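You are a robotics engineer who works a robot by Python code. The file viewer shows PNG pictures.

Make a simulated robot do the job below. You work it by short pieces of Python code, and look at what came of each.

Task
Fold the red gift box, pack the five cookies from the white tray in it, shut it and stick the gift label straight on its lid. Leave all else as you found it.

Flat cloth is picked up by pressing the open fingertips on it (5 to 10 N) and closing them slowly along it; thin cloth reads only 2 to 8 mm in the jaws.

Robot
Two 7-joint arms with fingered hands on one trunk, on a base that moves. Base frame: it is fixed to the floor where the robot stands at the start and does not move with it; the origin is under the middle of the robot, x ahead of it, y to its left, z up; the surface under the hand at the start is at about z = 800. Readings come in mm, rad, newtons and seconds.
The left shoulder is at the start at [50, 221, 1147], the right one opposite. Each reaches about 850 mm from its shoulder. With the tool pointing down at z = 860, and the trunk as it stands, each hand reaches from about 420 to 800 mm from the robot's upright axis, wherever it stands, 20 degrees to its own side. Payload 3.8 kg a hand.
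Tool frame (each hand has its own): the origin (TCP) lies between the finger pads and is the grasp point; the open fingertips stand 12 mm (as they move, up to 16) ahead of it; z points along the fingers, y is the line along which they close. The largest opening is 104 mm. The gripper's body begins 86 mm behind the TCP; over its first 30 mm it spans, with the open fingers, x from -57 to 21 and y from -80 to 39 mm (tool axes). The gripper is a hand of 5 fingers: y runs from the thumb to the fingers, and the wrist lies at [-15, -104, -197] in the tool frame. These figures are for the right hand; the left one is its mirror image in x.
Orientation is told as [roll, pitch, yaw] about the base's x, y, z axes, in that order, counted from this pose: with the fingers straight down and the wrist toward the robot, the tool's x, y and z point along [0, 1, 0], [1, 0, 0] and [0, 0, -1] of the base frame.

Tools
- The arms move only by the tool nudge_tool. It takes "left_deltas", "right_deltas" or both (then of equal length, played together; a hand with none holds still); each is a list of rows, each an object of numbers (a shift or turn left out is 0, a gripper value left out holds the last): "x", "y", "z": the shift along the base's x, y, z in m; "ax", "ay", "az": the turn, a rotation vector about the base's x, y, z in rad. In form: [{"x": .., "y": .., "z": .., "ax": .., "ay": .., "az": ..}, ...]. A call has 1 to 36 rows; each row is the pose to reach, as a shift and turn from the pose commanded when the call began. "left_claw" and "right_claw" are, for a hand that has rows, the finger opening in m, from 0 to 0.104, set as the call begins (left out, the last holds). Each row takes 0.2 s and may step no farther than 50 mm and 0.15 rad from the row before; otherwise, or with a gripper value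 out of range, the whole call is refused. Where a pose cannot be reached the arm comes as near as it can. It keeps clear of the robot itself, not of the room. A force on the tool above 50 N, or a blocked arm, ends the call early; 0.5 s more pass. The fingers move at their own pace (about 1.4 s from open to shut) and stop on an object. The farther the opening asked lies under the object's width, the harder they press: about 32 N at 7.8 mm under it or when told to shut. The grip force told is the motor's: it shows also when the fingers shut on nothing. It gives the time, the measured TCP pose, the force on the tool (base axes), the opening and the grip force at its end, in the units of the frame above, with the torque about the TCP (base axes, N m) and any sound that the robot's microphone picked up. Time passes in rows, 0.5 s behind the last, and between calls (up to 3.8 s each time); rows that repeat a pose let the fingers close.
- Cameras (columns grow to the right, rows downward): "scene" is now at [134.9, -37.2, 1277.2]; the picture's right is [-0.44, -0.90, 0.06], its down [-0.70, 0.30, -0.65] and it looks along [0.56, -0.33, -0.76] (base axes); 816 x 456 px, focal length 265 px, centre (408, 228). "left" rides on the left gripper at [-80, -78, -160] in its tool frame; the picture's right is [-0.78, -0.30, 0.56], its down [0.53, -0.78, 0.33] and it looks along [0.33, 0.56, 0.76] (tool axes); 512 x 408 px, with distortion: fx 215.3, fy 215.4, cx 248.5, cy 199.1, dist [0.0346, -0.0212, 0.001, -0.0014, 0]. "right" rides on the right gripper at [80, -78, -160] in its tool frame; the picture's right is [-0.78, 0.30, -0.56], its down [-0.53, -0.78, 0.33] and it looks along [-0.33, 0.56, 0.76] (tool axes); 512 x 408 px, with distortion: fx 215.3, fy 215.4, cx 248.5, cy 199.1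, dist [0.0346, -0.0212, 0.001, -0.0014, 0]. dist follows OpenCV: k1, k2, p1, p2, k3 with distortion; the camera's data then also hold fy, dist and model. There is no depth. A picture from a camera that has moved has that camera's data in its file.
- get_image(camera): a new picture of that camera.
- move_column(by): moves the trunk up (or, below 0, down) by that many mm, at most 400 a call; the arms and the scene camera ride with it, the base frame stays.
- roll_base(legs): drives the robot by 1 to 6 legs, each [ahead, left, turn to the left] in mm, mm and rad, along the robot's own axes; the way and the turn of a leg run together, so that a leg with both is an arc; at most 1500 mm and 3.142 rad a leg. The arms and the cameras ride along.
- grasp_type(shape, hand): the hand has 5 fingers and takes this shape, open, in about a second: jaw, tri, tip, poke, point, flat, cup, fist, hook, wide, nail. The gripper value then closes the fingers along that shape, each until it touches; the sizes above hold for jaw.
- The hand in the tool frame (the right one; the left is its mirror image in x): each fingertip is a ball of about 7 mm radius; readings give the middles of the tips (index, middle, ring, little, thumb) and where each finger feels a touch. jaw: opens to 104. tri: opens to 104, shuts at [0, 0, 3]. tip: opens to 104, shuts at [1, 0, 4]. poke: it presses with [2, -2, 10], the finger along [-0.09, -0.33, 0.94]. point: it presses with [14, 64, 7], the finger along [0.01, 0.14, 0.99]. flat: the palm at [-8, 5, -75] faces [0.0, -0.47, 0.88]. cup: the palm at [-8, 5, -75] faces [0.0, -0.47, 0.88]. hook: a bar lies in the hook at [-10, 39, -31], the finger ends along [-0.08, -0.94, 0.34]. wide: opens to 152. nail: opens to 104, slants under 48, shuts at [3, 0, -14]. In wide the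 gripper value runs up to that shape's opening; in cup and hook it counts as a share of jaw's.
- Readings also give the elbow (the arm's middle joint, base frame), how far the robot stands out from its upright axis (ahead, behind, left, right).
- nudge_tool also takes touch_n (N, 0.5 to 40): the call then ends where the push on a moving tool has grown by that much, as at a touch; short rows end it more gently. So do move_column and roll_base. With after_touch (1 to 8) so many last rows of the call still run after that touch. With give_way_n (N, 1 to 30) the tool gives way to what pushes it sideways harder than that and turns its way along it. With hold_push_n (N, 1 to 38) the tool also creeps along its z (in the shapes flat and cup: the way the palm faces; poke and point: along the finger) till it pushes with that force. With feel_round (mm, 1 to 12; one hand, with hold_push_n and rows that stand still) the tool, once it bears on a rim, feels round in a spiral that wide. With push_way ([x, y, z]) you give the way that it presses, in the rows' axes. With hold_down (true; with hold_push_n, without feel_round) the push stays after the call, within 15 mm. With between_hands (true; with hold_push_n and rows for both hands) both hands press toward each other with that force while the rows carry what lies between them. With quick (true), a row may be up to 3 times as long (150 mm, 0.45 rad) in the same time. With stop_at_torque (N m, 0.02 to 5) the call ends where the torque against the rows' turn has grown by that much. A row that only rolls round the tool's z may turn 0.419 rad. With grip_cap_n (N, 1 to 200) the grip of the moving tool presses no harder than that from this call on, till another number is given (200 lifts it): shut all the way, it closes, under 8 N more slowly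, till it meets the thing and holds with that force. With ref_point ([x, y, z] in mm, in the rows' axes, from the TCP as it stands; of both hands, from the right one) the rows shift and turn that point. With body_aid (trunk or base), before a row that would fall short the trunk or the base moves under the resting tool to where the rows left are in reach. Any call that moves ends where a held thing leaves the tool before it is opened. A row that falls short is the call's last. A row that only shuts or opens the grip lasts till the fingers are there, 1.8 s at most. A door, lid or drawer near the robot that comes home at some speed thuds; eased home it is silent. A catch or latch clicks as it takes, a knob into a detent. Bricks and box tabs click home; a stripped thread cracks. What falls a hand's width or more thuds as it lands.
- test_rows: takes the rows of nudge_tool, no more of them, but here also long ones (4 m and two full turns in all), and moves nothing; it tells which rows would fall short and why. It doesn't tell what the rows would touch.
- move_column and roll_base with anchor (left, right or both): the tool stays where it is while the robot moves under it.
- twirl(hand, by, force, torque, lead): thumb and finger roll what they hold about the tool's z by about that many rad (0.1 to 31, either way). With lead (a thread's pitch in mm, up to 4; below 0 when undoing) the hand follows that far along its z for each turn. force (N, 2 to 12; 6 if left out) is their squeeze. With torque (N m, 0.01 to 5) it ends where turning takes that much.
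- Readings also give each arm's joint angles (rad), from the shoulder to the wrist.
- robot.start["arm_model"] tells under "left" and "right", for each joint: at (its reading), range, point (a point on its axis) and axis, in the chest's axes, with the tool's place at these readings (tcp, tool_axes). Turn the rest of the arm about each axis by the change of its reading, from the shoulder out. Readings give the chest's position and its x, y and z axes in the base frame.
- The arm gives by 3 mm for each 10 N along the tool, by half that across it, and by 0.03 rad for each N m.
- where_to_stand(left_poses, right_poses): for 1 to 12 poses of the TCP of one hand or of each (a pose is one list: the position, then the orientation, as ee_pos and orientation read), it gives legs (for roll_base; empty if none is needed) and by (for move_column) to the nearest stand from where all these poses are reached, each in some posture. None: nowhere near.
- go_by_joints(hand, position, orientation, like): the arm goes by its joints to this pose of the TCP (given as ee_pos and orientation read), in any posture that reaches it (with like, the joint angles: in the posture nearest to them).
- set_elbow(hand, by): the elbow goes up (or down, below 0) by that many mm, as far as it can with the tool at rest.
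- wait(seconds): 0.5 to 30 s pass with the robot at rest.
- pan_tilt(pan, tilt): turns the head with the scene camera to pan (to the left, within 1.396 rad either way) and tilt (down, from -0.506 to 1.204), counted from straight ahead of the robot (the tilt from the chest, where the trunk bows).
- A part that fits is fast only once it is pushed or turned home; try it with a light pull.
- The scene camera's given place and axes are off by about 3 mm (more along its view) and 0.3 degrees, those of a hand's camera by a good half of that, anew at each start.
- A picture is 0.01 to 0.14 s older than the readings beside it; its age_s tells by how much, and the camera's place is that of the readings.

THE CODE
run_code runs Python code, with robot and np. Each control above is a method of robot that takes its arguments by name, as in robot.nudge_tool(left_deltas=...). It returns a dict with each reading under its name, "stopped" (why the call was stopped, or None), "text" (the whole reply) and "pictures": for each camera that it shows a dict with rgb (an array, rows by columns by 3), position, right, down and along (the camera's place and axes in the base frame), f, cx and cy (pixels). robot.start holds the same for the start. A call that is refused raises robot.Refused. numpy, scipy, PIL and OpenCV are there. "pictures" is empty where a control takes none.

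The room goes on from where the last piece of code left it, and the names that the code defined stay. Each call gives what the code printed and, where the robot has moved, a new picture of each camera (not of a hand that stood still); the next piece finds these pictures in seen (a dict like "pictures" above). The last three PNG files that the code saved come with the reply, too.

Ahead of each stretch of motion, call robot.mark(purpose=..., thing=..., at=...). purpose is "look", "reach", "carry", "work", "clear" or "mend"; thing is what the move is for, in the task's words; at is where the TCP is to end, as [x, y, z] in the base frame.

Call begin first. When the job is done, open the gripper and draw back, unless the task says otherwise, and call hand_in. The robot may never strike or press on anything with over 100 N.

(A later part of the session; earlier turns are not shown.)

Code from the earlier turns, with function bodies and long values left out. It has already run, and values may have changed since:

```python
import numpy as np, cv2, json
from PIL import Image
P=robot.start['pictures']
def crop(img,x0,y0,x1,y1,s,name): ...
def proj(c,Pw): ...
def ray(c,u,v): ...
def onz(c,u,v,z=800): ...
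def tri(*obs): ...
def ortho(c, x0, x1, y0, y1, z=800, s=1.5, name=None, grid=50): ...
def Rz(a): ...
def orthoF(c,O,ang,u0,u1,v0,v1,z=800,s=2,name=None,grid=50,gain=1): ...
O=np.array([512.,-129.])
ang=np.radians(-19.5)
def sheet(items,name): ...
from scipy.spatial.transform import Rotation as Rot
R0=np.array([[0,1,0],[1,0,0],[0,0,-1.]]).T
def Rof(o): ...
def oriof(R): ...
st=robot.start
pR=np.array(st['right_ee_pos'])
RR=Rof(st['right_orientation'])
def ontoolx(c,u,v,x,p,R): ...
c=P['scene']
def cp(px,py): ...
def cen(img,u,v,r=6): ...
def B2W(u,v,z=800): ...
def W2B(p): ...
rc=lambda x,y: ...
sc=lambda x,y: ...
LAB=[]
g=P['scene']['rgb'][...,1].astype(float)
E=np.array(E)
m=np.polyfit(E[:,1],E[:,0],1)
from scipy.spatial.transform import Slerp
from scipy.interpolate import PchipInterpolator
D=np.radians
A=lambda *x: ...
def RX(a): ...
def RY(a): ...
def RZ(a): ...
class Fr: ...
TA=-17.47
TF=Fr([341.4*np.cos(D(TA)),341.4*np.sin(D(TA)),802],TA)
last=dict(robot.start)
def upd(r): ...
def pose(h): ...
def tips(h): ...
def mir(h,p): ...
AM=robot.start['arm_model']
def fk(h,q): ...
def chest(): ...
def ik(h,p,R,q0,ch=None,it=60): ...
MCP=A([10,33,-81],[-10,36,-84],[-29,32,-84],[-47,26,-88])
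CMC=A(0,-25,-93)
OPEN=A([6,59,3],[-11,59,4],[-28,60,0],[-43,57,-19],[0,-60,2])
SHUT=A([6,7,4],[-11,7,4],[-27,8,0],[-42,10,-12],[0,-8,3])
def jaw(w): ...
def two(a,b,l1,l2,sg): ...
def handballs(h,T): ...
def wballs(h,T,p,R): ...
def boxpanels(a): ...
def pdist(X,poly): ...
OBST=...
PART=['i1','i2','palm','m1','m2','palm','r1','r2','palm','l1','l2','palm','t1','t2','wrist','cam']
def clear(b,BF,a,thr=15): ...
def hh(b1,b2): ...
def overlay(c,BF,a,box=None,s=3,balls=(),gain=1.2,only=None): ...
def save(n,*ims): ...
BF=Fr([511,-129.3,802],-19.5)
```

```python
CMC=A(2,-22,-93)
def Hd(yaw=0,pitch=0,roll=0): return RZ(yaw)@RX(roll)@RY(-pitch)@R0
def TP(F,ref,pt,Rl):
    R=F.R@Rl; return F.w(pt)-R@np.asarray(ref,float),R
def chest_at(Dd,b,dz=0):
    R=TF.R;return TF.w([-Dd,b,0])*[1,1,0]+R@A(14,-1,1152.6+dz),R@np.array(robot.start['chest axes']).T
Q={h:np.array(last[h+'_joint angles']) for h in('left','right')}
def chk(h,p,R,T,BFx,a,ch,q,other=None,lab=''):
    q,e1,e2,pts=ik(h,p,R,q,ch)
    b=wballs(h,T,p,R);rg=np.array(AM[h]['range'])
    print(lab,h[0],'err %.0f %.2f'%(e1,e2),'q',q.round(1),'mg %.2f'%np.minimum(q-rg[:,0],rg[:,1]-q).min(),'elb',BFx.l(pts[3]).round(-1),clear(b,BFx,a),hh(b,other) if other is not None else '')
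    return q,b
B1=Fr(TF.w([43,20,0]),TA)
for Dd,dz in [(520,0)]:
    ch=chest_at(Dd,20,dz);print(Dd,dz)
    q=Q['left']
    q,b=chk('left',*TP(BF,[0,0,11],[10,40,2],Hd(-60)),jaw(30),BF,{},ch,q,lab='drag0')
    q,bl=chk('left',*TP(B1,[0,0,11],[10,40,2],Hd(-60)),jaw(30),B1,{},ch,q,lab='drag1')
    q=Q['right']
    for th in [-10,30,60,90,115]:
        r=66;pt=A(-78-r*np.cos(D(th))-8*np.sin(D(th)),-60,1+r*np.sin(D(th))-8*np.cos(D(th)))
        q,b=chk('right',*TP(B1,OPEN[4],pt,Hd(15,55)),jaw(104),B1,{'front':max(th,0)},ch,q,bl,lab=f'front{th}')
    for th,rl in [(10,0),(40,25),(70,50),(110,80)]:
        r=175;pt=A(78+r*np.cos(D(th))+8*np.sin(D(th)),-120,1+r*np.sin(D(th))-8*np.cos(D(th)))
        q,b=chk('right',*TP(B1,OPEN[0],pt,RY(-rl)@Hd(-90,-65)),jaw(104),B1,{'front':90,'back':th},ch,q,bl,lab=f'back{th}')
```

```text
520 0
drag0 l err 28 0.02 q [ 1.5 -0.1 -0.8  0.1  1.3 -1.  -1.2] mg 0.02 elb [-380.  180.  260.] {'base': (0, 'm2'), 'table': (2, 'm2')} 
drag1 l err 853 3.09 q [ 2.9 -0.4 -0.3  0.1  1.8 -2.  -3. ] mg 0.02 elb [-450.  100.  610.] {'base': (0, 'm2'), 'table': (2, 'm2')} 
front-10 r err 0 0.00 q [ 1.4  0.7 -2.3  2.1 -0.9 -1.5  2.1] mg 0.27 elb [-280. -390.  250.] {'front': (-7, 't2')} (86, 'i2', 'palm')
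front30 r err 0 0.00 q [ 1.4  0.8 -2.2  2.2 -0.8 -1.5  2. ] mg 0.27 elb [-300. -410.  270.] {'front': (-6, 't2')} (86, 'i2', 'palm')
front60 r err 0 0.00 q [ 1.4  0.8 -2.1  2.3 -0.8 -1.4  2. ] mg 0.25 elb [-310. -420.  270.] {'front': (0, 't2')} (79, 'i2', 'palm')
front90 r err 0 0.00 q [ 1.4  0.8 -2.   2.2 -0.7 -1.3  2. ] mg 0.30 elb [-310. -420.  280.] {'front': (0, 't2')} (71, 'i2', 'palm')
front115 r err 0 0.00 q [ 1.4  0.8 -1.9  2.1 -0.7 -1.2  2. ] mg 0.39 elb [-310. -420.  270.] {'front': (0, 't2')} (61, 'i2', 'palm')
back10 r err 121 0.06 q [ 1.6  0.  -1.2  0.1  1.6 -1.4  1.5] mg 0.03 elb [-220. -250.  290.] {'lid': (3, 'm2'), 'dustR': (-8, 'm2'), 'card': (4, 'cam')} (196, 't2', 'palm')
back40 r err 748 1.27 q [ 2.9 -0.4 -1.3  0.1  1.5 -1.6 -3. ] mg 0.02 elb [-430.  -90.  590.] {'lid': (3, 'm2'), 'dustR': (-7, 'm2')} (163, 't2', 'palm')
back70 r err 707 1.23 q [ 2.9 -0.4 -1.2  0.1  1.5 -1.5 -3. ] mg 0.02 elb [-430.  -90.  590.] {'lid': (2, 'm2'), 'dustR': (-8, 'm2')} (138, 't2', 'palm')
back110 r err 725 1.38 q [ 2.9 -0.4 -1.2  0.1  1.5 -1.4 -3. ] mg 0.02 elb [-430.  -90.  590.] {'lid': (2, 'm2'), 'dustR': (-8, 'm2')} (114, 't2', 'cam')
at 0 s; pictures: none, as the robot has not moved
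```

```python
def ik1(h,pl,Rl,q0,it=80):
    q=np.array(q0,float);rg=np.array(AM[h]['range']).copy();rg[3,0]=.3;mid=rg.mean(1);hw=(rg[:,1]-rg[:,0])/2
    for k in range(it):
        pp,RR_,pts,axs=fk(h,q)
        e=np.r_[(pl-pp)/300,Rot.from_matrix(Rl@RR_.T).as_rotvec()]
        if np.abs(e).max()<1e-3 and k>8: break
        J=np.vstack([np.cross(axs,pp-pts).T/300,axs.T]);g=-0.08*((q-mid)/hw)**7
        free=np.ones(7)
        for _ in range(3):
            Jf=J*free;Jp=Jf.T@np.linalg.inv(Jf@Jf.T+(1e-4+.02*min(1,e@e))*np.eye(6))
            dq=Jp@e+(np.eye(7)-Jp@Jf)@(g*free)
            hit=((q<=rg[:,0]+.021)&(dq<0))|((q>=rg[:,1]-.021)&(dq>0))
            if not hit.any(): break
            free[hit]=0
        q=np.clip(q+dq*min(1,.25/(np.abs(dq).max()+1e-9)),rg[:,0]+.02,rg[:,1]-.02)
    return q,np.linalg.norm(e[:3])*300,np.linalg.norm(e[3:]),pts
def ik(h,p,R,q0,ch=None):
    cp_,cR=ch or chest();q,e1,e2,pts=ik1(h,cR.T@(p-cp_),cR.T@R,q0);return q,e1,e2,pts@cR.T+cp_
def wreach(h,p,R,ch=None):
    cp_,cR=ch or chest();sh=cp_+cR@A(39.7,221*(1 if h=='left' else -1),0);return np.linalg.norm(p+R@mir(h,[-15,-104,-197])-sh)
for h in Q:
    q=Q[h].copy()
    for e in(.035,.3,.6,2.5):
        q[3]=e;pts=fk(h,q)[2];print(h,e,np.linalg.norm(pts[5]-pts[1]).round())
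for Dd,dz in [(420,0)]:
    ch=chest_at(Dd,20,dz);print(Dd,dz)
    q=Q['left']
    q,b=chk('left',*TP(BF,[0,0,11],[10,40,2],Hd(-60)),jaw(30),BF,{},ch,q,lab='drag0')
    q,bl=chk('left',*TP(B1,[0,0,11],[10,40,2],Hd(-60)),jaw(30),B1,{},ch,q,lab='drag1')
    q=Q['right']
    for th in [-10,30,60,90,115]:
        r=70;pt=A(-78-r*np.cos(D(th))-8*np.sin(D(th)),-60,1+r*np.sin(D(th))-8*np.cos(D(th)))
        q,b=chk('right',*TP(B1,OPEN[4],pt,Hd(30,55)),jaw(104),B1,{'front':max(th,0)},ch,q,bl,lab=f'front{th}')
    for th,rl in [(10,0),(40,25),(70,50),(110,80)]:
        r=165;pt=A(78+r*np.cos(D(th))+8*np.sin(D(th)),-140,1+r*np.sin(D(th))-8*np.cos(D(th)))
        pR=TP(B1,OPEN[0],pt,RY(-rl)@RZ(-25)@Hd(-90,-75));print(wreach('right',*pR,ch))
        q,b=chk('right',*pR,jaw(104),B1,{'front':90,'back':th},ch,q,bl,lab=f'back{th}')
```

```text
left 0.035 621.0
left 0.3 622.0
left 0.6 610.0
left 2.5 254.0
right 0.035 621.0
right 0.3 622.0
right 0.6 610.0
right 2.5 254.0
420 0
drag0 l err 0 0.00 q [ 1.1  0.4 -0.8  1.2  1.2 -1.1 -0.6] mg 0.75 elb [-330.  280.  190.] {'base': (0, 'm2'), 'table': (2, 'm2')} 
drag1 l err 0 0.00 q [ 0.8  0.6 -0.9  1.9  1.  -1.1 -0.2] mg 0.62 elb [-250.  380.  160.] {'base': (0, 'm2'), 'table': (2, 'm2')} 
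front-10 r err 0 0.00 q [ 0.8  1.1 -1.9  2.3  1.7  1.1 -1.1] mg 0.22 elb [-310. -460.  210.] {'front': (-7, 't2')} (88, 'm2', 'palm')
front30 r err 0 0.00 q [ 0.8  1.1 -1.8  2.4  1.8  1.1 -1.2] mg 0.07 elb [-320. -470.  220.] {'front': (-7, 't2')} (75, 'i2', 'cam')
front60 r err 1 0.00 q [ 0.6  1.2 -1.5  2.5  1.9  0.9 -1.3] mg 0.02 elb [-340. -480.  220.] {'front': (0, 't2')} (71, 'i2', 'cam')
front90 r err 0 0.00 q [ 0.7  1.1 -1.4  2.5  2.1  0.8 -1.3] mg 0.05 elb [-330. -480.  220.] {'front': (0, 't2')} (67, 'i2', 'palm')
front115 r err 0 0.00 q [ 0.7  1.1 -1.4  2.4  2.1  0.8 -1.3] mg 0.13 elb [-320. -470.  220.] {'front': (0, 't2')} (56, 'i2', 'palm')
581.8641219349769
back10 r err 0 0.00 q [ 1.3 -0.3  1.   0.9  2.8  1.6 -1.6] mg 0.05 elb [-150. -150.  240.] {'lid': (12, 'r2'), 'dustR': (-8, 'r2'), 'table': (15, 'm2')} (187, 'l2', 'r1')
466.7021422156362
back40 r err 65 0.16 q [ 1.4 -0.4  1.2  1.1  2.8  1.7 -2. ] mg 0.02 elb [-140. -140.  260.] {'lid': (11, 'r2'), 'dustR': (-8, 'm2')} (171, 'l2', 'r1')
361.94433772488605
back70 r err 58 0.21 q [ 2.3 -0.4  2.5  1.8  2.3  1.4 -3. ] mg 0.02 elb [-160. -130.  480.] {'lid': (12, 'r2'), 'dustR': (-8, 'm2')} (148, 'l2', 'palm')
321.50802792253734
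back110 r err 139 0.65 q [ 2.  -0.4  2.5  2.   2.8  2.  -3. ] mg 0.02 elb [-140. -130.  400.] {'lid': (13, 'r2'), 'dustR': (-7, 'm2')} (120, 'r2', 'palm')
at 0 s; pictures: none, as the robot has not moved
```

```python
def dense(start,keys,ref=None,v=36,w=.125):
    ref=np.zeros(3) if ref is None else np.asarray(ref,float)
    K=[start]+list(keys);Ps=[p+R@ref for p,R in K];s=[0]
    for i in range(1,len(K)):
        s.append(s[-1]+max(np.linalg.norm(Ps[i]-Ps[i-1])/v,np.linalg.norm(K[i][0]-K[i-1][0])/v,Rot.from_matrix(K[i][1]@K[i-1][1].T).magnitude()/w,1e-3))
    s=np.array(s);pf=PchipInterpolator(s,np.array(Ps)) if len(K)>2 else (lambda t:Ps[0]+(Ps[1]-Ps[0])*t/s[-1]);sl=Slerp(s,Rot.from_matrix([k[1] for k in K]))
    def f(x):
        t=min(max(x,0),1)*s[-1];R=sl(t).as_matrix();return pf(t)-R@ref,R
    return f,s[-1]
def ease(x,e):
    if e<=0: return x
    k=1/(1-e)
    return k*x*x/(2*e) if x<e else (1-k*(1-x)**2/(2*e) if x>1-e else k*(x-e/2))
def plan(left=None,right=None,refL=None,refR=None,v=36,w=.125,n=None,start={}):
    F={}
    for h,k,rf in(('left',left,refL),('right',right,refR)):
        if k is not None: F[h]=dense(start.get(h) or pose(h),k,rf,v,w)
    N=n or max(1,int(np.ceil(max(x[1] for x in F.values())))+1)
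    while True:
        e=min(.3,1.2/N) if N>3 else 0
        out={h:[f(ease((i+1)/N,e)) for i in range(N)] for h,(f,_) in F.items()};ok=True
        for h,L in out.items():
            LL=[start.get(h) or pose(h)]+L
            for a,b in zip(LL,LL[1:]):
                if np.linalg.norm(a[0]-b[0])>48 or Rot.from_matrix(b[1]@a[1].T).magnitude()>.146: ok=False
        if ok: return out
        N+=1
def rows(L,base):
    o=[]
    for p,R in L:
        d=(p-base[0])/1000;r=Rot.from_matrix(R@base[1].T).as_rotvec()
        o.append(dict(x=float(d[0]),y=float(d[1]),z=float(d[2]),ax=float(r[0]),ay=float(r[1]),az=float(r[2])))
    return o
def test(pl,**kw):
    N=len(next(iter(pl.values())));idx=np.unique(np.round(np.linspace(0,N-1,min(N,36))).astype(int))
    r=robot.test_rows(**{h+'_deltas':rows([L[i] for i in idx],pose(h)) for h,L in pl.items()},**kw);print('TEST',N,'rows:',r['text'][:900]);return r
def rep(r,hs=('left','right'),F=None):
    F=F or BF
    print('stopped:',r.get('stopped'),'t',r.get('clock'))
    for h in hs:
        p,R=pose(h);print(' ',h,'B',F.l(p).round(1),'F',(np.array(last[h+'_ft_force'])@F.R).round(1),'M',(np.array(last[h+'_moment'])@F.R).round(2),'w',last[h+'_grip_width'],'g',last[h+'_grasp_force'],'q',np.round(last[h+'_joint angles'],1))
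    known=('clock','left_ee','left_ori','left_ft_force:','left_moment:','left_grip_w','left_grasp_f','left_shape','left_fingertips','left_joint','left_elbow','right_ee','right_ori','right_ft_force:','right_moment:','right_grip_w','right_grasp_f','right_shape','right_fingertips','right_joint','right_elbow','trunk travel','robot x','stands out','chest','head pan','at ')
    for l in r['text'].split('\n'):
        if l.strip() and not l.startswith(known): print('  >',l)
def run(pl,cl=None,cr=None,quiet=False,**kw):
    N=len(next(iter(pl.values())));base={h:pose(h) for h in pl};k=int(np.ceil(N/36));cut=np.linspace(0,N,k+1).round().astype(int)
    for a,b in zip(cut,cut[1:]):
        args={h+'_deltas':rows(L[a:b],base[h]) for h,L in pl.items()}
        if a==0:
            if cl is not None: args['left_claw']=cl/1000
            if cr is not None: args['right_claw']=cr/1000
        r=upd(robot.nudge_tool(**args,**kw));base={h:L[b-1] for h,L in pl.items()}
        if r.get('stopped'): break
    if not quiet: rep(r,tuple(pl))
    for h,L in pl.items():
        p,R=pose(h);e=np.linalg.norm(p-L[-1][0]);er=np.degrees(Rot.from_matrix(R@L[-1][1].T).magnitude())
        if e>2.5 or er>1.5: print('  off',h,(BF.R.T@(p-L[-1][0])).round(1),round(er,1))
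    return r
def mark(purpose,thing,at): robot.mark(purpose=purpose,thing=thing,at=[float(round(x,1)) for x in at])
def pics(): return {k:robot.get_image(camera=k)['pictures'][k] for k in('scene','left','right')}
tgt=TF.w([-425,20,0])[:2];cur=np.array(last['robot x, y, heading']);dth=D(TA)-cur[2]
dl=(RZ(-np.degrees(cur[2]+dth/2))[:2,:2]@(tgt-cur[:2]))/np.sinc(dth/2/np.pi);print(dl,dth)
mark('reach','red gift box',BF.w([15,30,60]))
r=upd(robot.roll_base(legs=[[float(dl[0]),float(dl[1]),float(dth)]]));rep(r);print(last['robot x, y, heading'],tgt)
r=upd(robot.pan_tilt(pan=-0.05,tilt=0.75));print(r['text'])
```

```text
[-77.09259789  32.67983423] -0.30390902032340933
stopped: None t 2.0
  left B [-47.3 -71.2 292.5] F [0.7 0.  0.1] M [ 0.01 -0.02 -0.02] w 103.3 g 0.0 q [ 1.5 -0.  -0.8  1.5  0.5 -1.9  0.9]
  right B [-256.  -460.9  242.3] F [-0.2  0.   0.3] M [-0.01  0.01  0.04] w 103.7 g 0.0 q [ 1.1  2.4 -0.9  2.3  2.  -0.8  0. ]
[-76.0, 42.7, -0.3] [-73.73976104  44.17473986]
clock: 3.3
left_ee_pos: [442.3, -180.3, 1094.8]
left_orientation: [0.0, 0.001, -0.302]
left_ft_force: [-0.3, -0.6, -0.1]
left_moment: [0.01, 0.03, -0.01]
left_grip_width: 103.3
left_grasp_force: 0.1
left_shape: jaw
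left_fingertips: [[-6.6, 58.0, 2.7], [11.2, 59.0, 4.0], [28.2, 60.3, -0.2], [43.5, 57.0, -19.4], [-0.2, -58.4, 1.1]]
left_joint angles: [1.471, -0.019, -0.831, 1.452, 0.508, -1.922, 0.899]
left_elbow: [310.9, 127.7, 1096.3]
right_ee_pos: [115.5, -477.9, 1044.7]
right_orientation: [-0.001, 0.002, -0.303]
right_ft_force: [0.1, 0.2, 0.4]
right_moment: [-0.02, 0.01, 0.02]
right_grip_width: 103.7
right_grasp_force: 0.0
right_shape: jaw
right_fingertips: [[5.4, 57.9, 3.3], [-11.2, 58.6, 2.9], [-27.7, 59.3, -0.7], [-43.5, 57.1, -20.0], [-0.4, -59.3, 1.5]]
right_joint angles: [1.052, 2.412, -0.895, 2.293, 2.049, -0.754, 0.009]
right_elbow: [-292.4, -340.5, 1285.1]
trunk travel left (down, up): [-225.0, 231.0]
robot x, y, heading: [-76.0, 42.6, -0.3]
stands out: [632.0, 364.0, 328.0, 505.0]
chest position: [-59.8, 40.1, 1154.2]
chest axes: [[0.9452, -0.2946, -0.141], [0.2975, 0.9547, 0.0001], [0.1346, -0.0421, 0.99]]
head pan, tilt: [-0.052, 0.75]
at 3 s; pictures: scene, right, left
```

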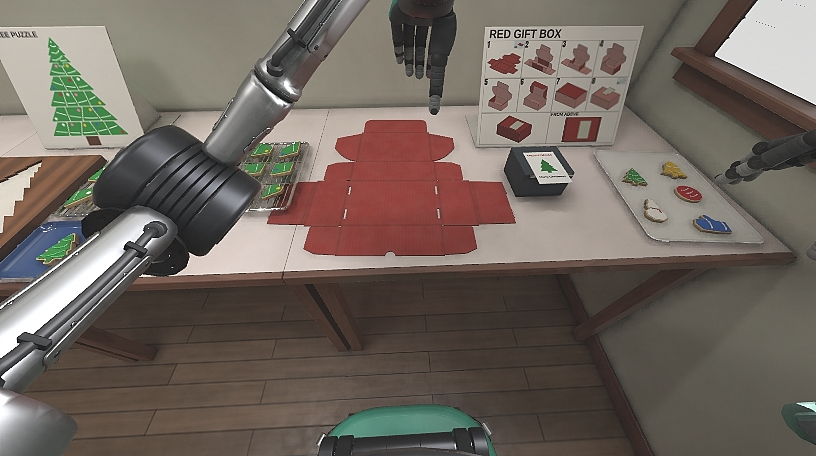

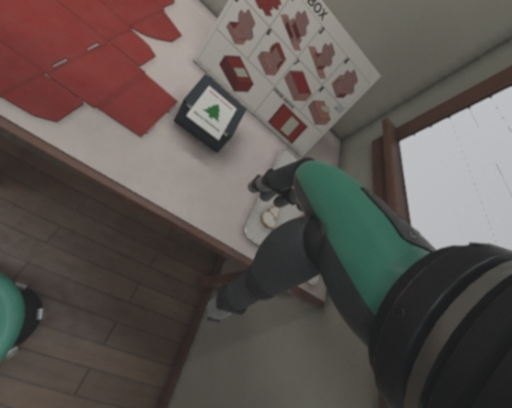

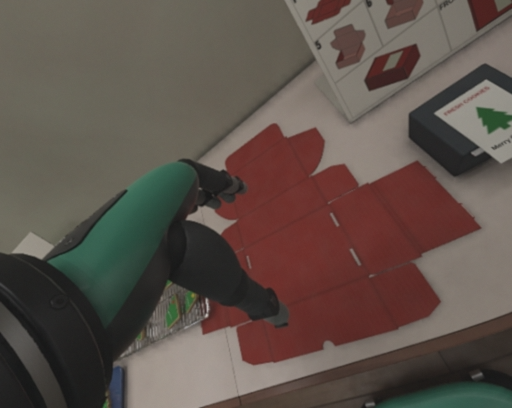

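```python
S=dict(seen)
save('t1.png',overlay(S['scene'],BF,{},(240,90,600,300),4))
save('t2.png',overlay(S['left'],BF,{},(170,100,512,400),3,gain=1.5))
# rectified card
def rect(c,quad,W,H):
    M=cv2.getPerspectiveTransform(np.float32([[0,0],[W,0],[W,H],[0,H]]),np.float32(quad))
    return cv2.warpPerspective(c['rgb'],M,(W,H),flags=cv2.INTER_CUBIC|cv2.WARP_INVERSE_MAP)
save('t3.png',rect(S['scene'],[(484,26),(644,25),(614,144),(478,146)],1200,900))
```

```text
at 3 s; pictures: t1.png, t2.png, t3.png
```

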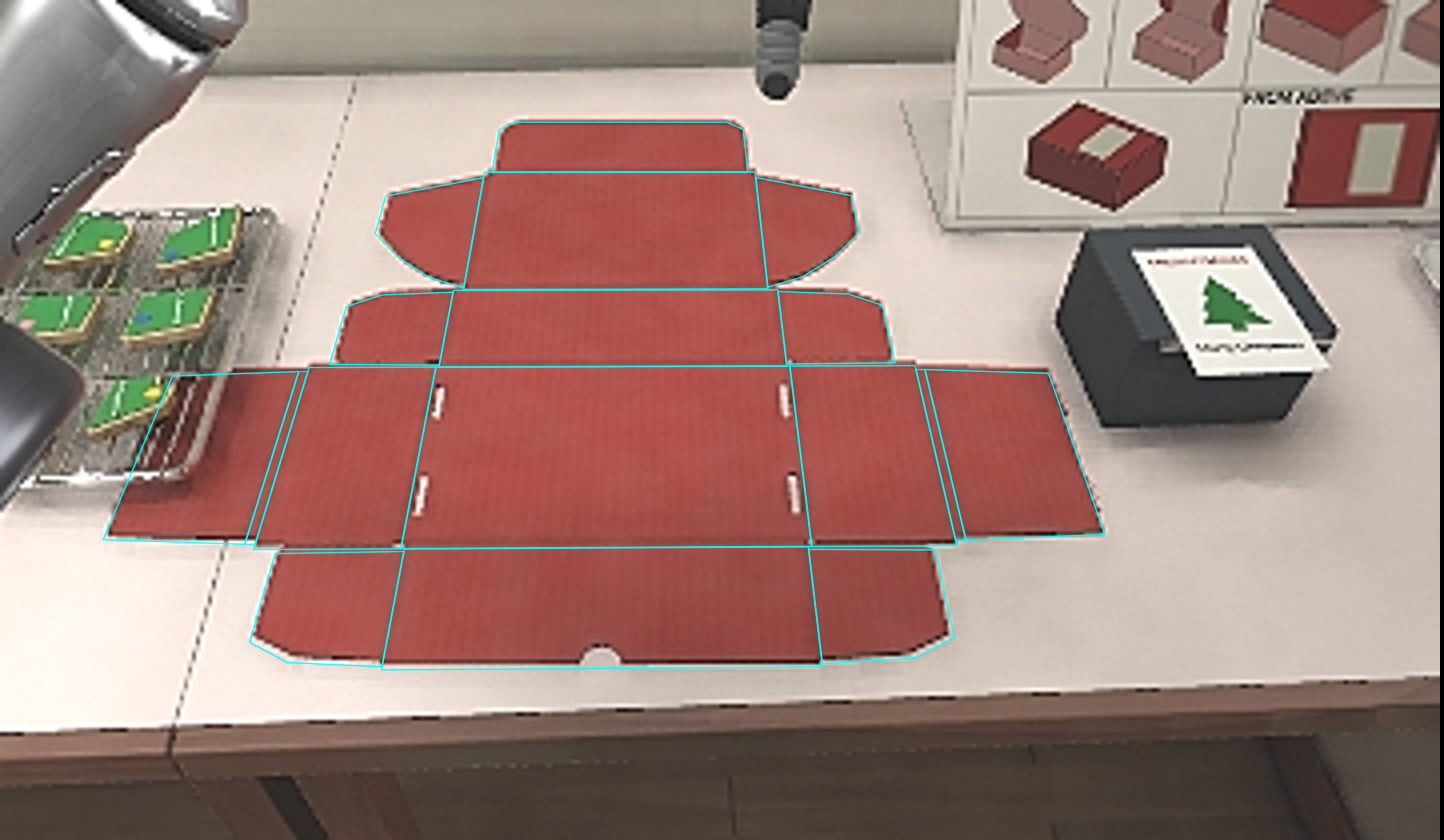

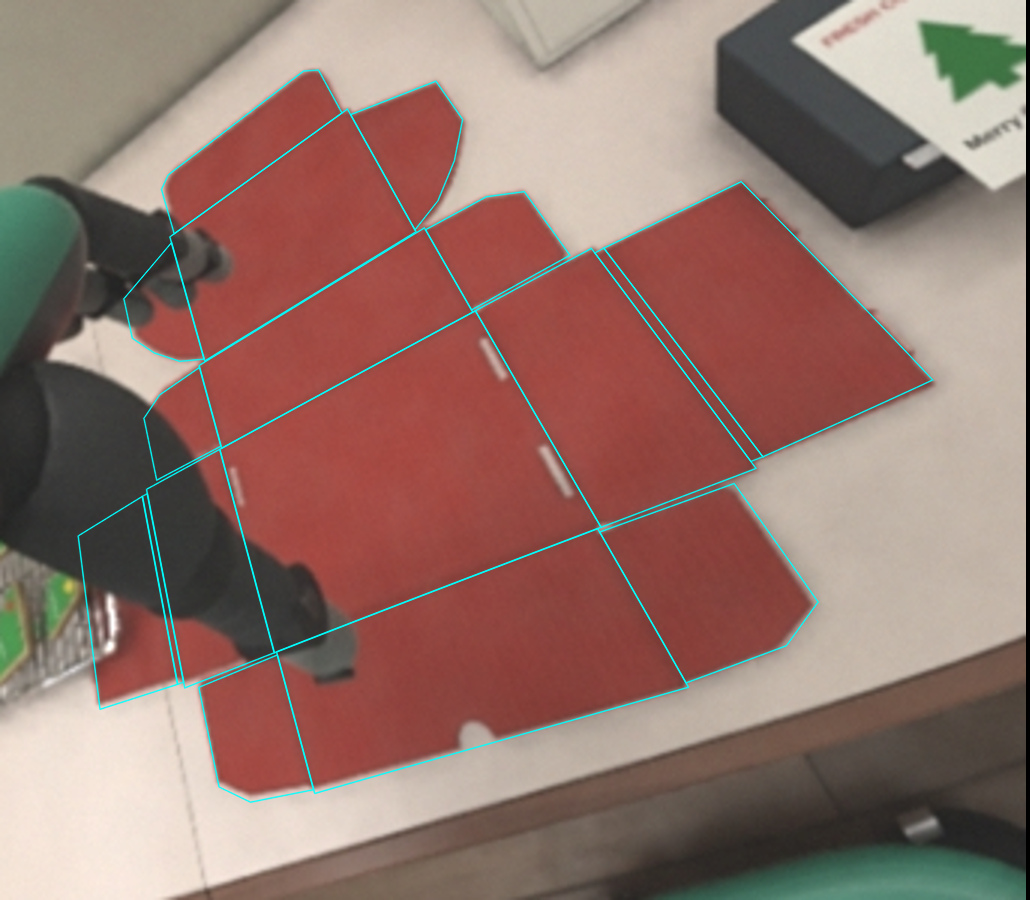

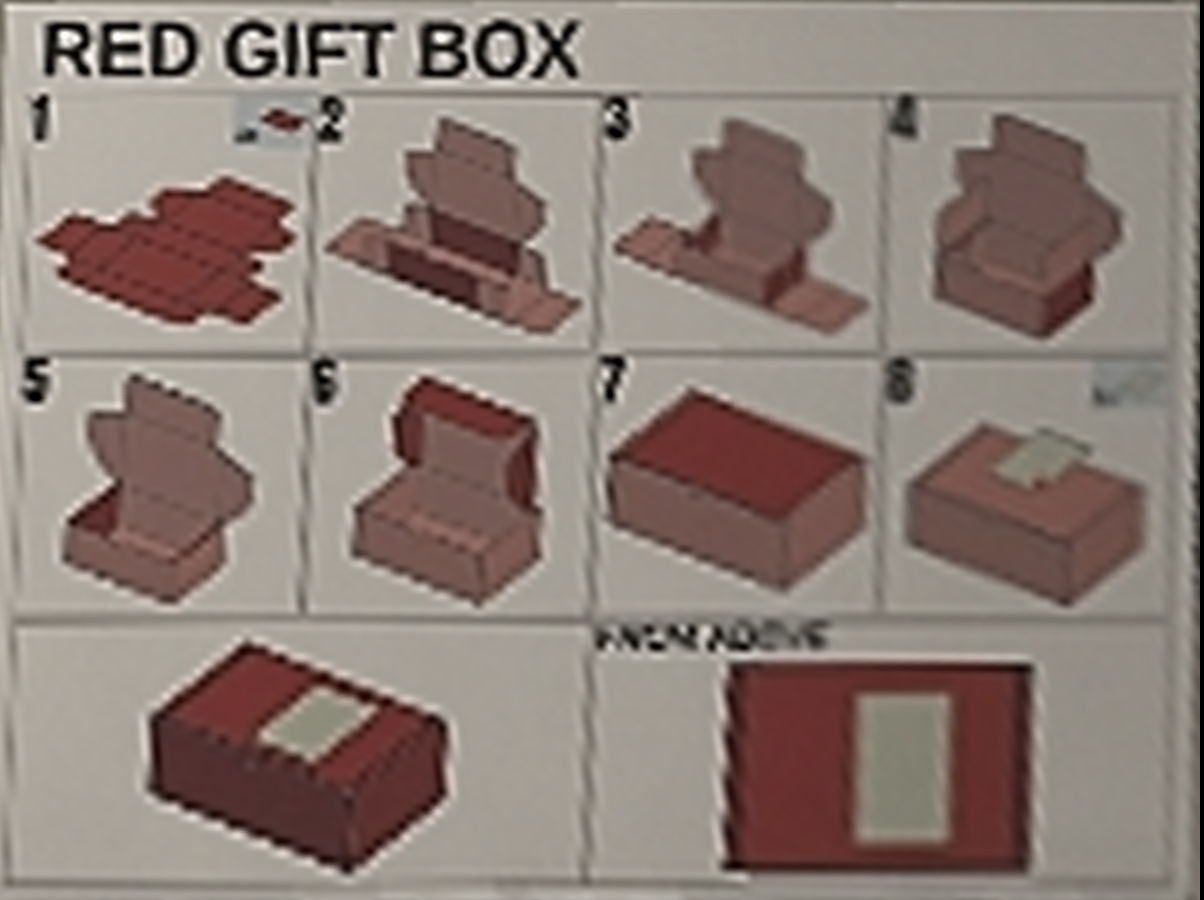

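```python
B1=Fr(TF.w([33,20,0]),TA)
def onwall(name,th,r,s,off=8):
    # point 'off' outside the panel that is hinged on the base, radius r, at s along the hinge
    c,sn=np.cos(D(th)),np.sin(D(th));o=r*c+off*sn;z=1+r*sn-off*c
    return {'front':A(-78-o,s,z),'back':A(78+o,s,z),'sideR':A(s,-118-o,z),'sideL':A(s,118+o,z)}[name]
HL=Hd(-65)
kL=[TP(BF,[0,0,11],[15,25,110],Hd(-50)),TP(BF,[0,0,11],[20,35,18],HL)]
def kfront(th,r=70): return TP(B1,OPEN[4],onwall('front',th,r,-55),Hd(35,np.interp(th,[-20,30,115],[65,60,40])))
kR=[TP(B1,OPEN[4],[-190,-230,90],Hd(20,35)),TP(B1,OPEN[4],[-165,-55,-25],Hd(35,65))]
pl=plan(kL,kR);test(pl)
pl2=plan(kL+[TP(B1,[0,0,11],[20,35,2],HL)],kR+[kfront(t) for t in range(-10,121,10)]);test(pl2)
pl2=plan(None,kR+[kfront(t) for t in range(-10,121,10)]);test(pl2)
bl=wballs('left',jaw(80),*TP(B1,[0,0,11],[20,35,2],HL));q=np.array(last['right_joint angles'])
for p,R in pl['right'][::3]: q=ik('right',p,R,q)[0]
for t in range(-10,121,20): q,b=chk('right',*kfront(t),jaw(104),B1,{'front':max(t,0)},None,q,bl,lab=str(t));print(clear(bl,B1,{'front':t}))
```

```text
TEST 14 rows: right hand would fall short: row 3, 4, 5, 6, 7, 8, 9, 10, 11, 12, 13, 14 (row 3: joint 4 at its end (1 is at the shoulder); short by 26.0 mm and 0.07 rad; another posture of the arm reaches the last pose; with body_aid the robot looks for a place from which the rows are in reach)
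left fingertips at the last pose, as now bent (base frame): [[541.0, -161.0, 829.0], [558.0, -160.0, 828.0], [575.0, -160.0, 832.0], [590.0, -155.0, 851.0], [536.0, -44.0, 830.0]]
right fingertips at the last pose, as now bent (base frame): [[235.0, -75.0, 884.0], [242.0, -91.0, 885.0], [243.0, -108.0, 887.0], [231.0, -128.0, 893.0], [189.0, -96.0, 779.0]]
TEST 19 rows: right hand would fall short: row 3, 4, 5, 6, 7, 8, 9, 10, 11, 12, 13, 14, 15, 16, 17, 18, 19 (row 3: joint 4 at its end (1 is at the shoulder); short by 29.0 mm and 0.07 rad; another posture of the arm reaches the last pose; with body_aid the robot looks for a place from which the rows are in reach)
left fingertips at the last pose, as now bent (base frame): [[394.0, -124.0, 813.0], [411.0, -123.0, 812.0], [428.0, -121.0, 816.0], [443.0, -116.0, 835.0], [385.0, -7.0, 814.0]]
right fingertips at the last pose, as now bent (base frame): [[383.0, -98.0, 944.0], [390.0, -113.0, 944.0], [393.0, -130.0, 947.0], [384.0, -149.0, 960.0], [299.0, -131.0, 869.0]]
TEST 19 rows: right hand would fall short: row 3, 4, 5, 6, 7, 8, 9, 10, 11, 12, 13, 14, 15, 16, 17, 18, 19 (row 3: joint 4 at its end (1 is at the shoulder); short by 29.0 mm and 0.07 rad; another posture of the arm reaches the last pose; with body_aid the robot looks for a place from which the rows are in reach)
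right fingertips at the last pose, as now bent (base frame): [[383.0, -98.0, 944.0], [390.0, -113.0, 944.0], [393.0, -130.0, 947.0], [384.0, -149.0, 960.0], [299.0, -131.0, 869.0]]
-10 r err 152 0.37 q [ 2.   2.2 -2.5  2.5  2.8 -0.4 -2.1] mg 0.02 elb [-550. -460.  280.] {'front': (-6, 't2')} (102, 'i2', 'cam')
{'base': (0, 'm2'), 'back': (9, 'r2'), 'table': (2, 'm2')}
10 r err 142 0.35 q [ 2.   2.2 -2.5  2.5  2.8 -0.4 -2. ] mg 0.02 elb [-540. -470.  280.] {'front': (-9, 't2')} (86, 'i2', 'cam')
{'base': (0, 'm2'), 'back': (9, 'r2'), 'table': (2, 'm2')}
30 r err 131 0.33 q [ 2.1  2.1 -2.5  2.5  2.8 -0.3 -2. ] mg 0.02 elb [-520. -480.  280.] {'front': (-6, 't2')} (72, 'i2', 'cam')
{'base': (0, 'm2'), 'back': (9, 'r2'), 'table': (2, 'm2')}
50 r err 109 0.34 q [ 2.2  1.8 -2.5  2.5  2.8 -0.1 -1.7] mg 0.02 elb [-440. -510.  300.] {'front': (-2, 't2')} (62, 'i2', 'cam')
{'base': (0, 'm2'), 'back': (9, 'r2'), 'table': (2, 'm2')}
70 r err 5 0.01 q [ 0.6  1.2 -1.4  2.5  2.1  0.8 -1.4] mg 0.02 elb [-330. -480.  230.] {'front': (-1, 't2')} (63, 'i2', 'cam')
{'base': (0, 'm2'), 'back': (9, 'r2'), 'table': (2, 'm2')}
90 r err 1 0.00 q [ 0.8  1.2 -1.4  2.5  2.4  0.7 -1.5] mg 0.02 elb [-310. -480.  240.] {'front': (0, 't2')} (46, 'i2', 'palm')
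{'base': (0, 'm2'), 'back': (9, 'r2'), 'table': (2, 'm2')}
110 r err 0 0.00 q [ 0.9  1.1 -1.4  2.4  2.7  0.7 -1.6] mg 0.08 elb [-290. -470.  240.] {'front': (0, 't2')} (27, 'i2', 'palm')
{'base': (0, 'm2'), 'back': (9, 'r2'), 'table': (2, 'm2')}
at 3 s; pictures: scene
```

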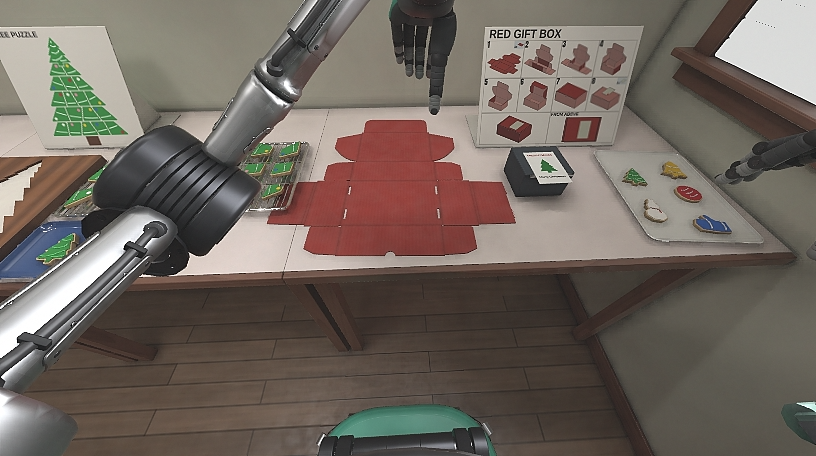

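```python
def kfront(th,r=70,hd=40,s=-60): return TP(B1,OPEN[4],onwall('front',th,r,s),Hd(hd,np.interp(th,[-20,30,115],[65,62,40])))
def short(pl,**kw):
    N=len(next(iter(pl.values())));idx=np.unique(np.round(np.linspace(0,N-1,min(N,36))).astype(int))
    r=robot.test_rows(**{h+'_deltas':rows([L[i] for i in idx],pose(h)) for h,L in pl.items()},**kw)
    return f'N={N} '+' | '.join(l[:260] for l in r['text'].split('\n') if 'fingertips at' not in l)
for via,hv in [([-40,-260,150],Hd(30,10)),([-60,-200,110],Hd(50,30)),([-20,-200,120],Hd(10,30))]:
  for hd in (25,45):
    kR=[TP(B1,OPEN[4],via,hv),TP(B1,OPEN[4],[-140,-100,30],Hd(hd,55)),TP(B1,OPEN[4],[-160,-60,-25],Hd(hd,65))]
    print(via,hd,short(plan(None,kR+[kfront(t,hd=hd) for t in range(-10,121,10)])),[round(wreach('right',*kfront(t,hd=hd))) for t in(-10,30,60,90,120)])
print({k:v for k,v in robot.test_rows(right_deltas=[{'x':.05}]).items() if k!='pictures'})
```

```text
[-40, -260, 150] 25 N=22 right hand would fall short: row 11, 12, 13, 14, 15, 16, 17, 18, 19, 20, 21 (row 11: joint 4 at its end (1 is at the shoulder); short by 31.0 mm and 0.122 rad; another posture of the arm reaches the last pose; with body_aid the robot looks for a place from whi [336, 285, 250, 249, 276]
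[-40, -260, 150] 45 N=22 right hand would fall short: row 12, 13, 14 (row 12: joint 4 at its end (1 is at the shoulder); short by 34.0 mm and 0.122 rad; another posture of the arm reaches the last pose; with body_aid the robot looks for a place from which the rows are in reach) [344, 295, 264, 268, 297]
[-60, -200, 110] 25 N=22 right hand would fall short: row 10, 12, 13, 14, 15, 19, 20 (row 10: the arm can't take that pose from this posture; short by 6.0 mm and 0.017 rad; another posture of the arm reaches the last pose; with body_aid the robot looks for a place from which the rows  [336, 285, 250, 249, 276]
[-60, -200, 110] 45 N=21 every row is in reach [344, 295, 264, 268, 297]
[-20, -200, 120] 25 N=24 right hand would fall short: row 12, 13, 14, 15, 16, 17, 18, 19, 20, 21, 22 (row 12: joint 4 at its end (1 is at the shoulder); short by 33.0 mm and 0.087 rad; another posture of the arm reaches the last pose; with body_aid the robot looks for a place from whi [336, 285, 250, 249, 276]
[-20, -200, 120] 45 N=24 right hand would fall short: row 12, 13, 14, 15, 16 (row 12: joint 4 at its end (1 is at the shoulder); short by 21.0 mm and 0.07 rad; another posture of the arm reaches the last pose; with body_aid the robot looks for a place from which the rows are in reach) [344, 295, 264, 268, 297]
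{'stopped': None, 'text': 'every row is in reach\nright fingertips at the last pose, as now bent (base frame): [[222.0, -490.0, 1043.0], [218.0, -506.0, 1042.0], [213.0, -522.0, 1046.0], [207.0, -536.0, 1065.0], [109.0, -460.0, 1044.0]]', 'every row is in reach': '', 'right fingertips at the last pose, as now bent (base frame)': [[222.0, -490.0, 1043.0], [218.0, -506.0, 1042.0], [213.0, -522.0, 1046.0], [207.0, -536.0, 1065.0], [109.0, -460.0, 1044.0]]}
at 3 s; pictures: scene
```

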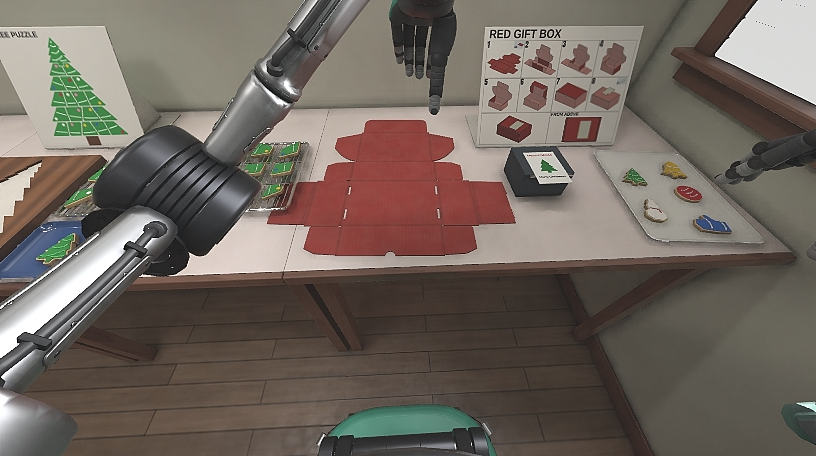

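```python
def kfront(th,r=70,hd=48,s=-60): return TP(B1,OPEN[4],onwall('front',th,r,s),Hd(hd,np.interp(th,[-20,30,115],[66,64,52])))
kR=[TP(B1,OPEN[4],[-60,-200,110],Hd(50,30)),TP(B1,OPEN[4],[-140,-100,30],Hd(48,55)),TP(B1,OPEN[4],[-158,-60,-28],Hd(48,66))]
print(short(plan(None,kR+[kfront(t) for t in range(-10,121,10)])))
pl=plan(kL,kR,v=32,w=.11);s=short(pl);print(s)
def sweep(pl,Ts,F,a,thr=15,other=None):
    out={}
    N=len(next(iter(pl.values())))
    for i in range(N):
        bs={h:wballs(h,Ts[h],*pl[h][i]) for h in pl}
        for h in pl:
            for k,v in clear(bs[h],F,a[i] if isinstance(a,list) else a,thr).items():
                if v[0]<out.get(h[0]+':'+k,(99,))[0]: out[h[0]+':'+k]=v+(i,)
        for h in('left','right'):
            if h not in bs: bs[h]=other if other is not None else wballs(h,tips(h),*pose(h))
        v=hh(bs['left'],bs['right'])
        if v[0]<out.get('hands',(999,))[0]: out['hands']=v+(i,)
    return out
print(sweep(pl,{'left':jaw(80),'right':jaw(104)},BF,{}))
if 'every row' in s:
    mark('reach','red gift box',pl['left'][-1][0])
    r=run(pl,cl=80)
    p,R=pose('left')
    r=run(plan([(p-[0,0,22],R)],v=3),touch_n=3);print(tips('left'))
```

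```text
N=21 right hand would fall short: row 11, 12, 13, 14, 15, 16, 17, 18, 19, 20, 21 (row 11: the arm can't take that pose from this posture; short by 20.0 mm and 0.07 rad; another posture of the arm reaches the last pose; with body_aid the robot looks for a place from
N=18 right hand would fall short: row 12, 13, 14, 15, 16, 17, 18 (row 12: the arm can't take that pose from this posture; short by 7.0 mm and 0.035 rad; another posture of the arm reaches the last pose; with body_aid the robot looks for a place from which the rows 
{'hands': (176, 'cam', 'm1', 10)}
at 3 s; pictures: scene
```

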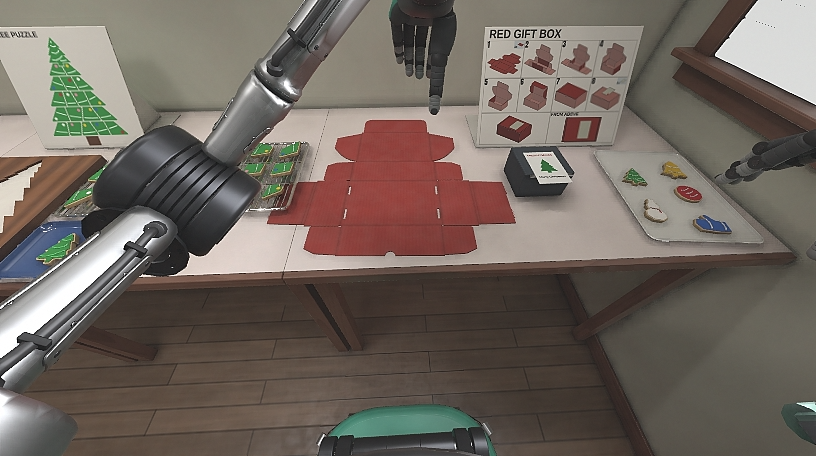

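```python
def fkw(h,q):
    cp_,cR=chest();p,R,pts,_=fk(h,q);return cp_+cR@p,cR@R
def jpath(h,target,qseed,n=8):
    q0=np.array(last[h+'_joint angles']);q1,e1,e2,_=ik(h,*target,qseed);print(h,'q1',q1.round(2),round(e1,1),round(e2,3))
    p0,R0_=pose(h);f0=fkw(h,q0);out=[]
    for t in np.linspace(0,1,n+1)[1:-1]:
        p,R=fkw(h,q0+(q1-q0)*t);out.append((p+(p0-f0[0])*(1-t),R))
    return out+[target]
tg=TP(B1,OPEN[4],[-158,-60,-28],Hd(48,66))
for seed in ([0.8,1.1,-1.9,2.3,1.7,1.1,-1.1],[0.6,1.2,-1.4,2.3,2.0,.9,-1.3]):
    kR=jpath('right',tg,seed);print([B1.l(k[0]).round(-1).tolist() for k in kR])
    print(short(plan(None,kR+[kfront(t) for t in range(-10,121,10)])))
    pl=plan(kL,kR,v=32,w=.11);s=short(pl);print(s,sweep(pl,{'left':jaw(80),'right':jaw(104)},BF,{}))
```

```text
right q1 [ 0.82  1.12 -1.93  2.12  1.18  1.04 -0.61] 0.0 0.0
[[-80.0, -430.0, 200.0], [-40.0, -400.0, 150.0], [-20.0, -350.0, 100.0], [-10.0, -300.0, 60.0], [-20.0, -230.0, 30.0], [-50.0, -160.0, 10.0], [-90.0, -100.0, 10.0], [-140.0, -40.0, 30.0]]
N=22 every row is in reach
N=19 every row is in reach {'hands': (217, 'cam', 'r2', 17)}
right q1 [ 0.51  1.14 -1.59  2.12  1.06  0.92 -0.55] 0.0 0.0
[[-80.0, -430.0, 200.0], [-40.0, -400.0, 150.0], [-20.0, -360.0, 100.0], [-20.0, -300.0, 60.0], [-30.0, -240.0, 30.0], [-50.0, -170.0, 10.0], [-90.0, -100.0, 10.0], [-140.0, -40.0, 30.0]]
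N=22 every row is in reach
N=19 every row is in reach {'hands': (217, 'cam', 'r2', 18)}
at 3 s; pictures: scene
```

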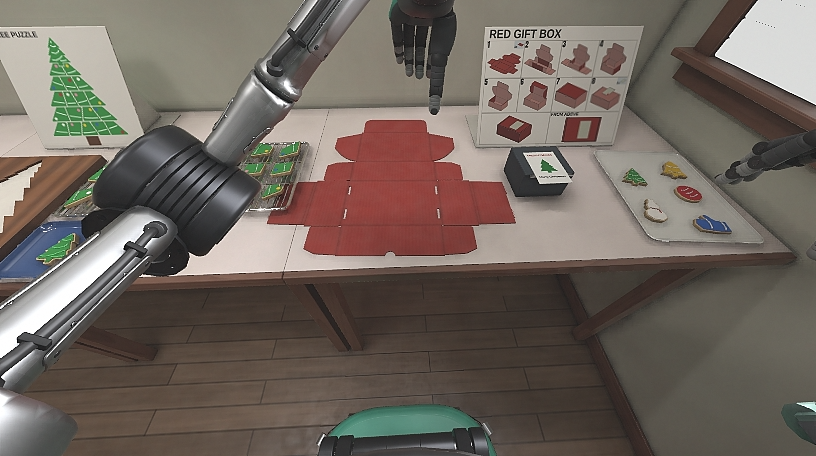

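```python
kR=jpath('right',tg,[0.8,1.1,-1.9,2.3,1.7,1.1,-1.1])
kR=[(p+TF.R@A(-15,0,35)*np.sin(np.pi*(i+1)/len(kR)),R) for i,(p,R) in enumerate(kR)]
s0=short(plan(None,kR+[kfront(t) for t in range(-10,121,10)]));print(s0)
pl=plan(kL,kR,v=32,w=.11);s=short(pl);print(s,sweep(pl,{'left':jaw(80),'right':jaw(104)},BF,{},thr=40))
if 'every row' in s and 'every row' in s0:
    mark('reach','red gift box',pl['left'][-1][0])
    r=run(pl,cl=80)
    p,R=pose('left')
    r=run(plan([(p-[0,0,22],R)],v=3),touch_n=3);print(tips('left'))
```

```text
right q1 [ 0.82  1.12 -1.93  2.12  1.18  1.04 -0.61] 0.0 0.0
N=21 every row is in reach
N=18 right hand would fall short: row 10, 11, 12, 13, 14, 15, 16, 17, 18 (row 10: joint 3 at its end (1 is at the shoulder); short by 4.0 mm and 0.017 rad; another posture of the arm reaches the last pose; with body_aid the robot looks for a place from which the ro {'hands': (216, 'cam', 'r2', 16), 'l:base': (16, 'm2', 17), 'l:back': (23, 'r2', 17), 'l:table': (18, 'm2', 17), 'l:sideL': (39, 't2', 17)}
at 3 s; pictures: scene
```

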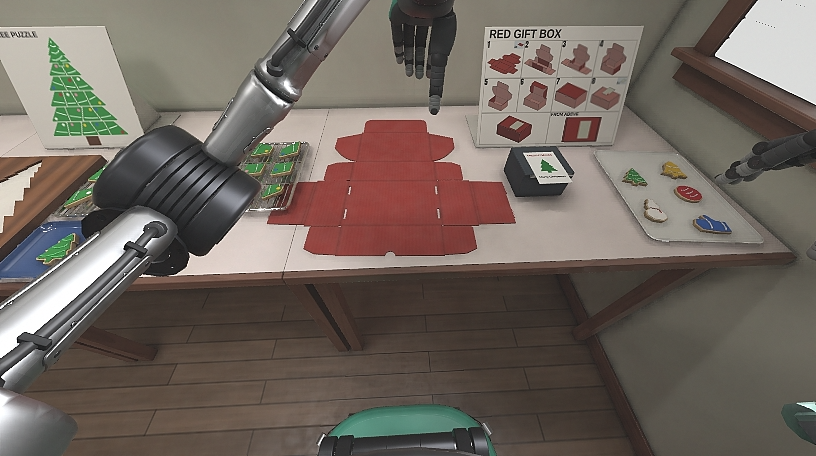

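```python
mid=TP(B1,OPEN[4],[-160,-110,45],Hd(45,60))
q1=ik('right',*mid,[0.6,1.1,-1.6,2.2,1.2,1.0,-.6])[0]
kk=jpath('right',mid,q1,12);print(sweep({'right':kk},{'right':jaw(104)},BF,{},thr=70))
mark('reach','red gift box',mid[0])
r=upd(robot.go_by_joints(hand='right',position=mid[0].tolist(),orientation=oriof(mid[1]).tolist(),like=q1.tolist()));rep(r,('right',),B1)
s0=short(plan(None,[tg]+[kfront(t) for t in range(-10,121,10)]));print(s0)
pl=plan(kL,[tg],v=32,w=.11);s=short(pl);print(s)
if 'every row' in s and 'every row' in s0:
    mark('reach','red gift box',pl['left'][-1][0])
    r=run(pl,cl=80)
    p,R=pose('left')
    r=run(plan([(p-[0,0,22],R)],v=3),touch_n=3);print(tips('left'))
```

```text
right q1 [ 0.61  1.49 -1.59  2.44  1.23  0.82 -0.58] 0.0 0.0
{'hands': (189, 't2', 'r2', 11)}
stopped: None t 5.7
  right B [-140.7  -89.3   97.6] F [-0.4 -0.1 -1. ] M [-0.01  0.02  0.  ] w 103.8 g 0.2 q [ 0.6  1.5 -1.5  2.5  1.2  0.8 -0.6]
N=9 every row is in reach
N=13 every row is in reach
stopped: None t 8.7
  left B [19.8 35.8 30.1] F [ 0.5  0.4 -0.2] M [ 0.03 -0.01  0.  ] w 81.2 g 0.0 q [ 1.1  0.3 -0.8  1.   1.2 -1.2 -0.7]
  right B [-292.1  -65.2   27.7] F [-0.1  0.2 -0.4] M [-0.01 -0.03 -0.06] w 103.8 g 0.1 q [ 0.5  1.2 -1.6  2.1  1.1  0.9 -0.5]
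  > left joints allow a turn about the tool's z of: [0.524, -2.443]
  > right joints allow a turn about the tool's z of: [1.92, -2.094]
stopped: stopped in row 9 (left hand): the force on the tool changed by as much as was asked; the commanded pose now lies on the row's line, as far along as the tool got t 10.9
  left B [18.9 35.2 13.1] F [ 0.3  0.9 -0.2] M [-0.02  0.    0.05] w 80.9 g 0.1 q [ 1.1  0.3 -0.8  1.   1.2 -1.2 -0.8]
  > left_touch: [-, [6.9, 48.1, 12.2], -, -, -]
  > left joints allow a turn about the tool's z of: [0.349, -2.443]
  > stopped in row 9 (left hand): the force on the tool changed by as much as was asked; the commanded pose now lies on the row's line, as far along as the tool got
  off left [-0.9 -0.5  5. ] 0.3
[[ -5.9  46.8   3.8]
 [ 10.8  47.5   3.7]
 [ 27.1  47.8   0.9]
 [ 42.3  47.  -13.7]
 [  0.  -48.2   2.6]]
at 11 s; pictures: scene, right, left
```

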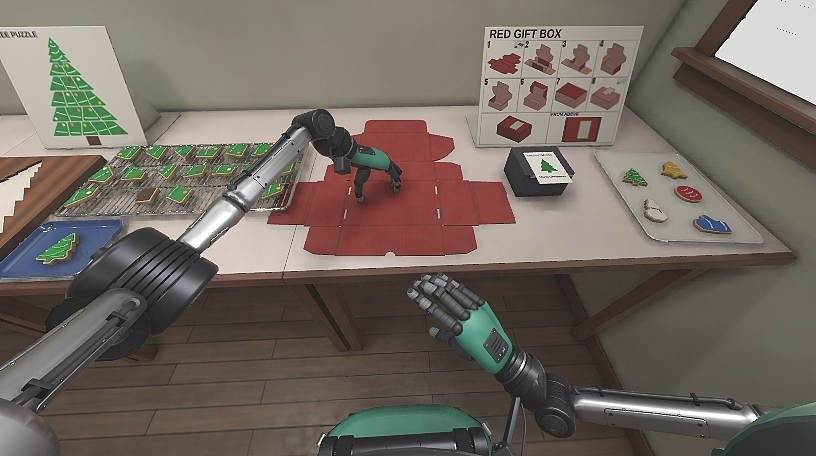

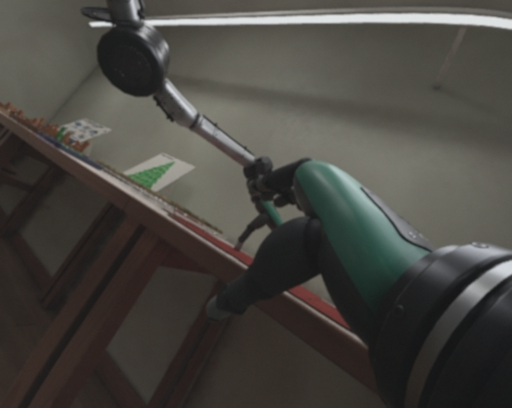

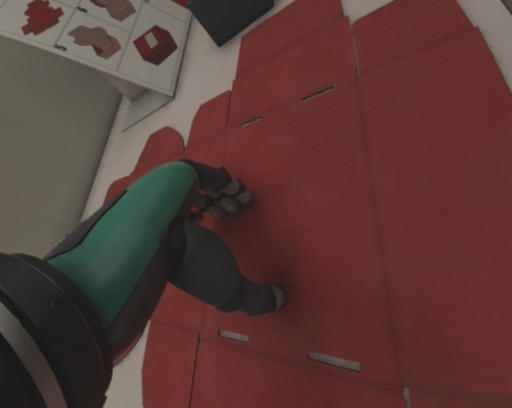

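```python
TF=Fr([*TF.o[:2],800],TA);BF=Fr([*BF.o[:2],800.5],-19.5);B1=Fr(TF.w([33,20,.5]),TA)
S0=dict(seen)
p,R=pose('left');relL=(BF.l(p),BF.R.T@R)
mark('work','red gift box',B1.w(relL[0]))
pl=plan([(p+BF.R@A(-40,0,0),R)],v=10);pl['left']=[(p,R)]*3+pl['left']
r=run(pl,hold_push_n=8,hold_down=True)
S=pics();B2=Fr(BF.w([-40,0,0]),BF.deg)
save('t1.png',overlay(S0['scene'],BF,{},(180,110,540,300),2),overlay(S['scene'],B2,{},(180,110,540,300),2))
```

```text
stopped: None t 13.1
  left B [-19.5  35.5  13.1] F [0.6 1.5 9.9] M [0.05 0.02 0.01] w 79.4 g 6.0 q [ 1.   0.4 -0.8  1.3  1.2 -1.2 -0.6]
  > left_still pressing with: 8
  > left_touch: [[-10.4, 49.5, 10.5], [7.6, 51.3, 12.2], -, -, [-2.7, -52.1, 10.5]]
  > left joints allow a turn about the tool's z of: [0.873, -2.793]
at 13 s; pictures: scene, left, t1.png
```

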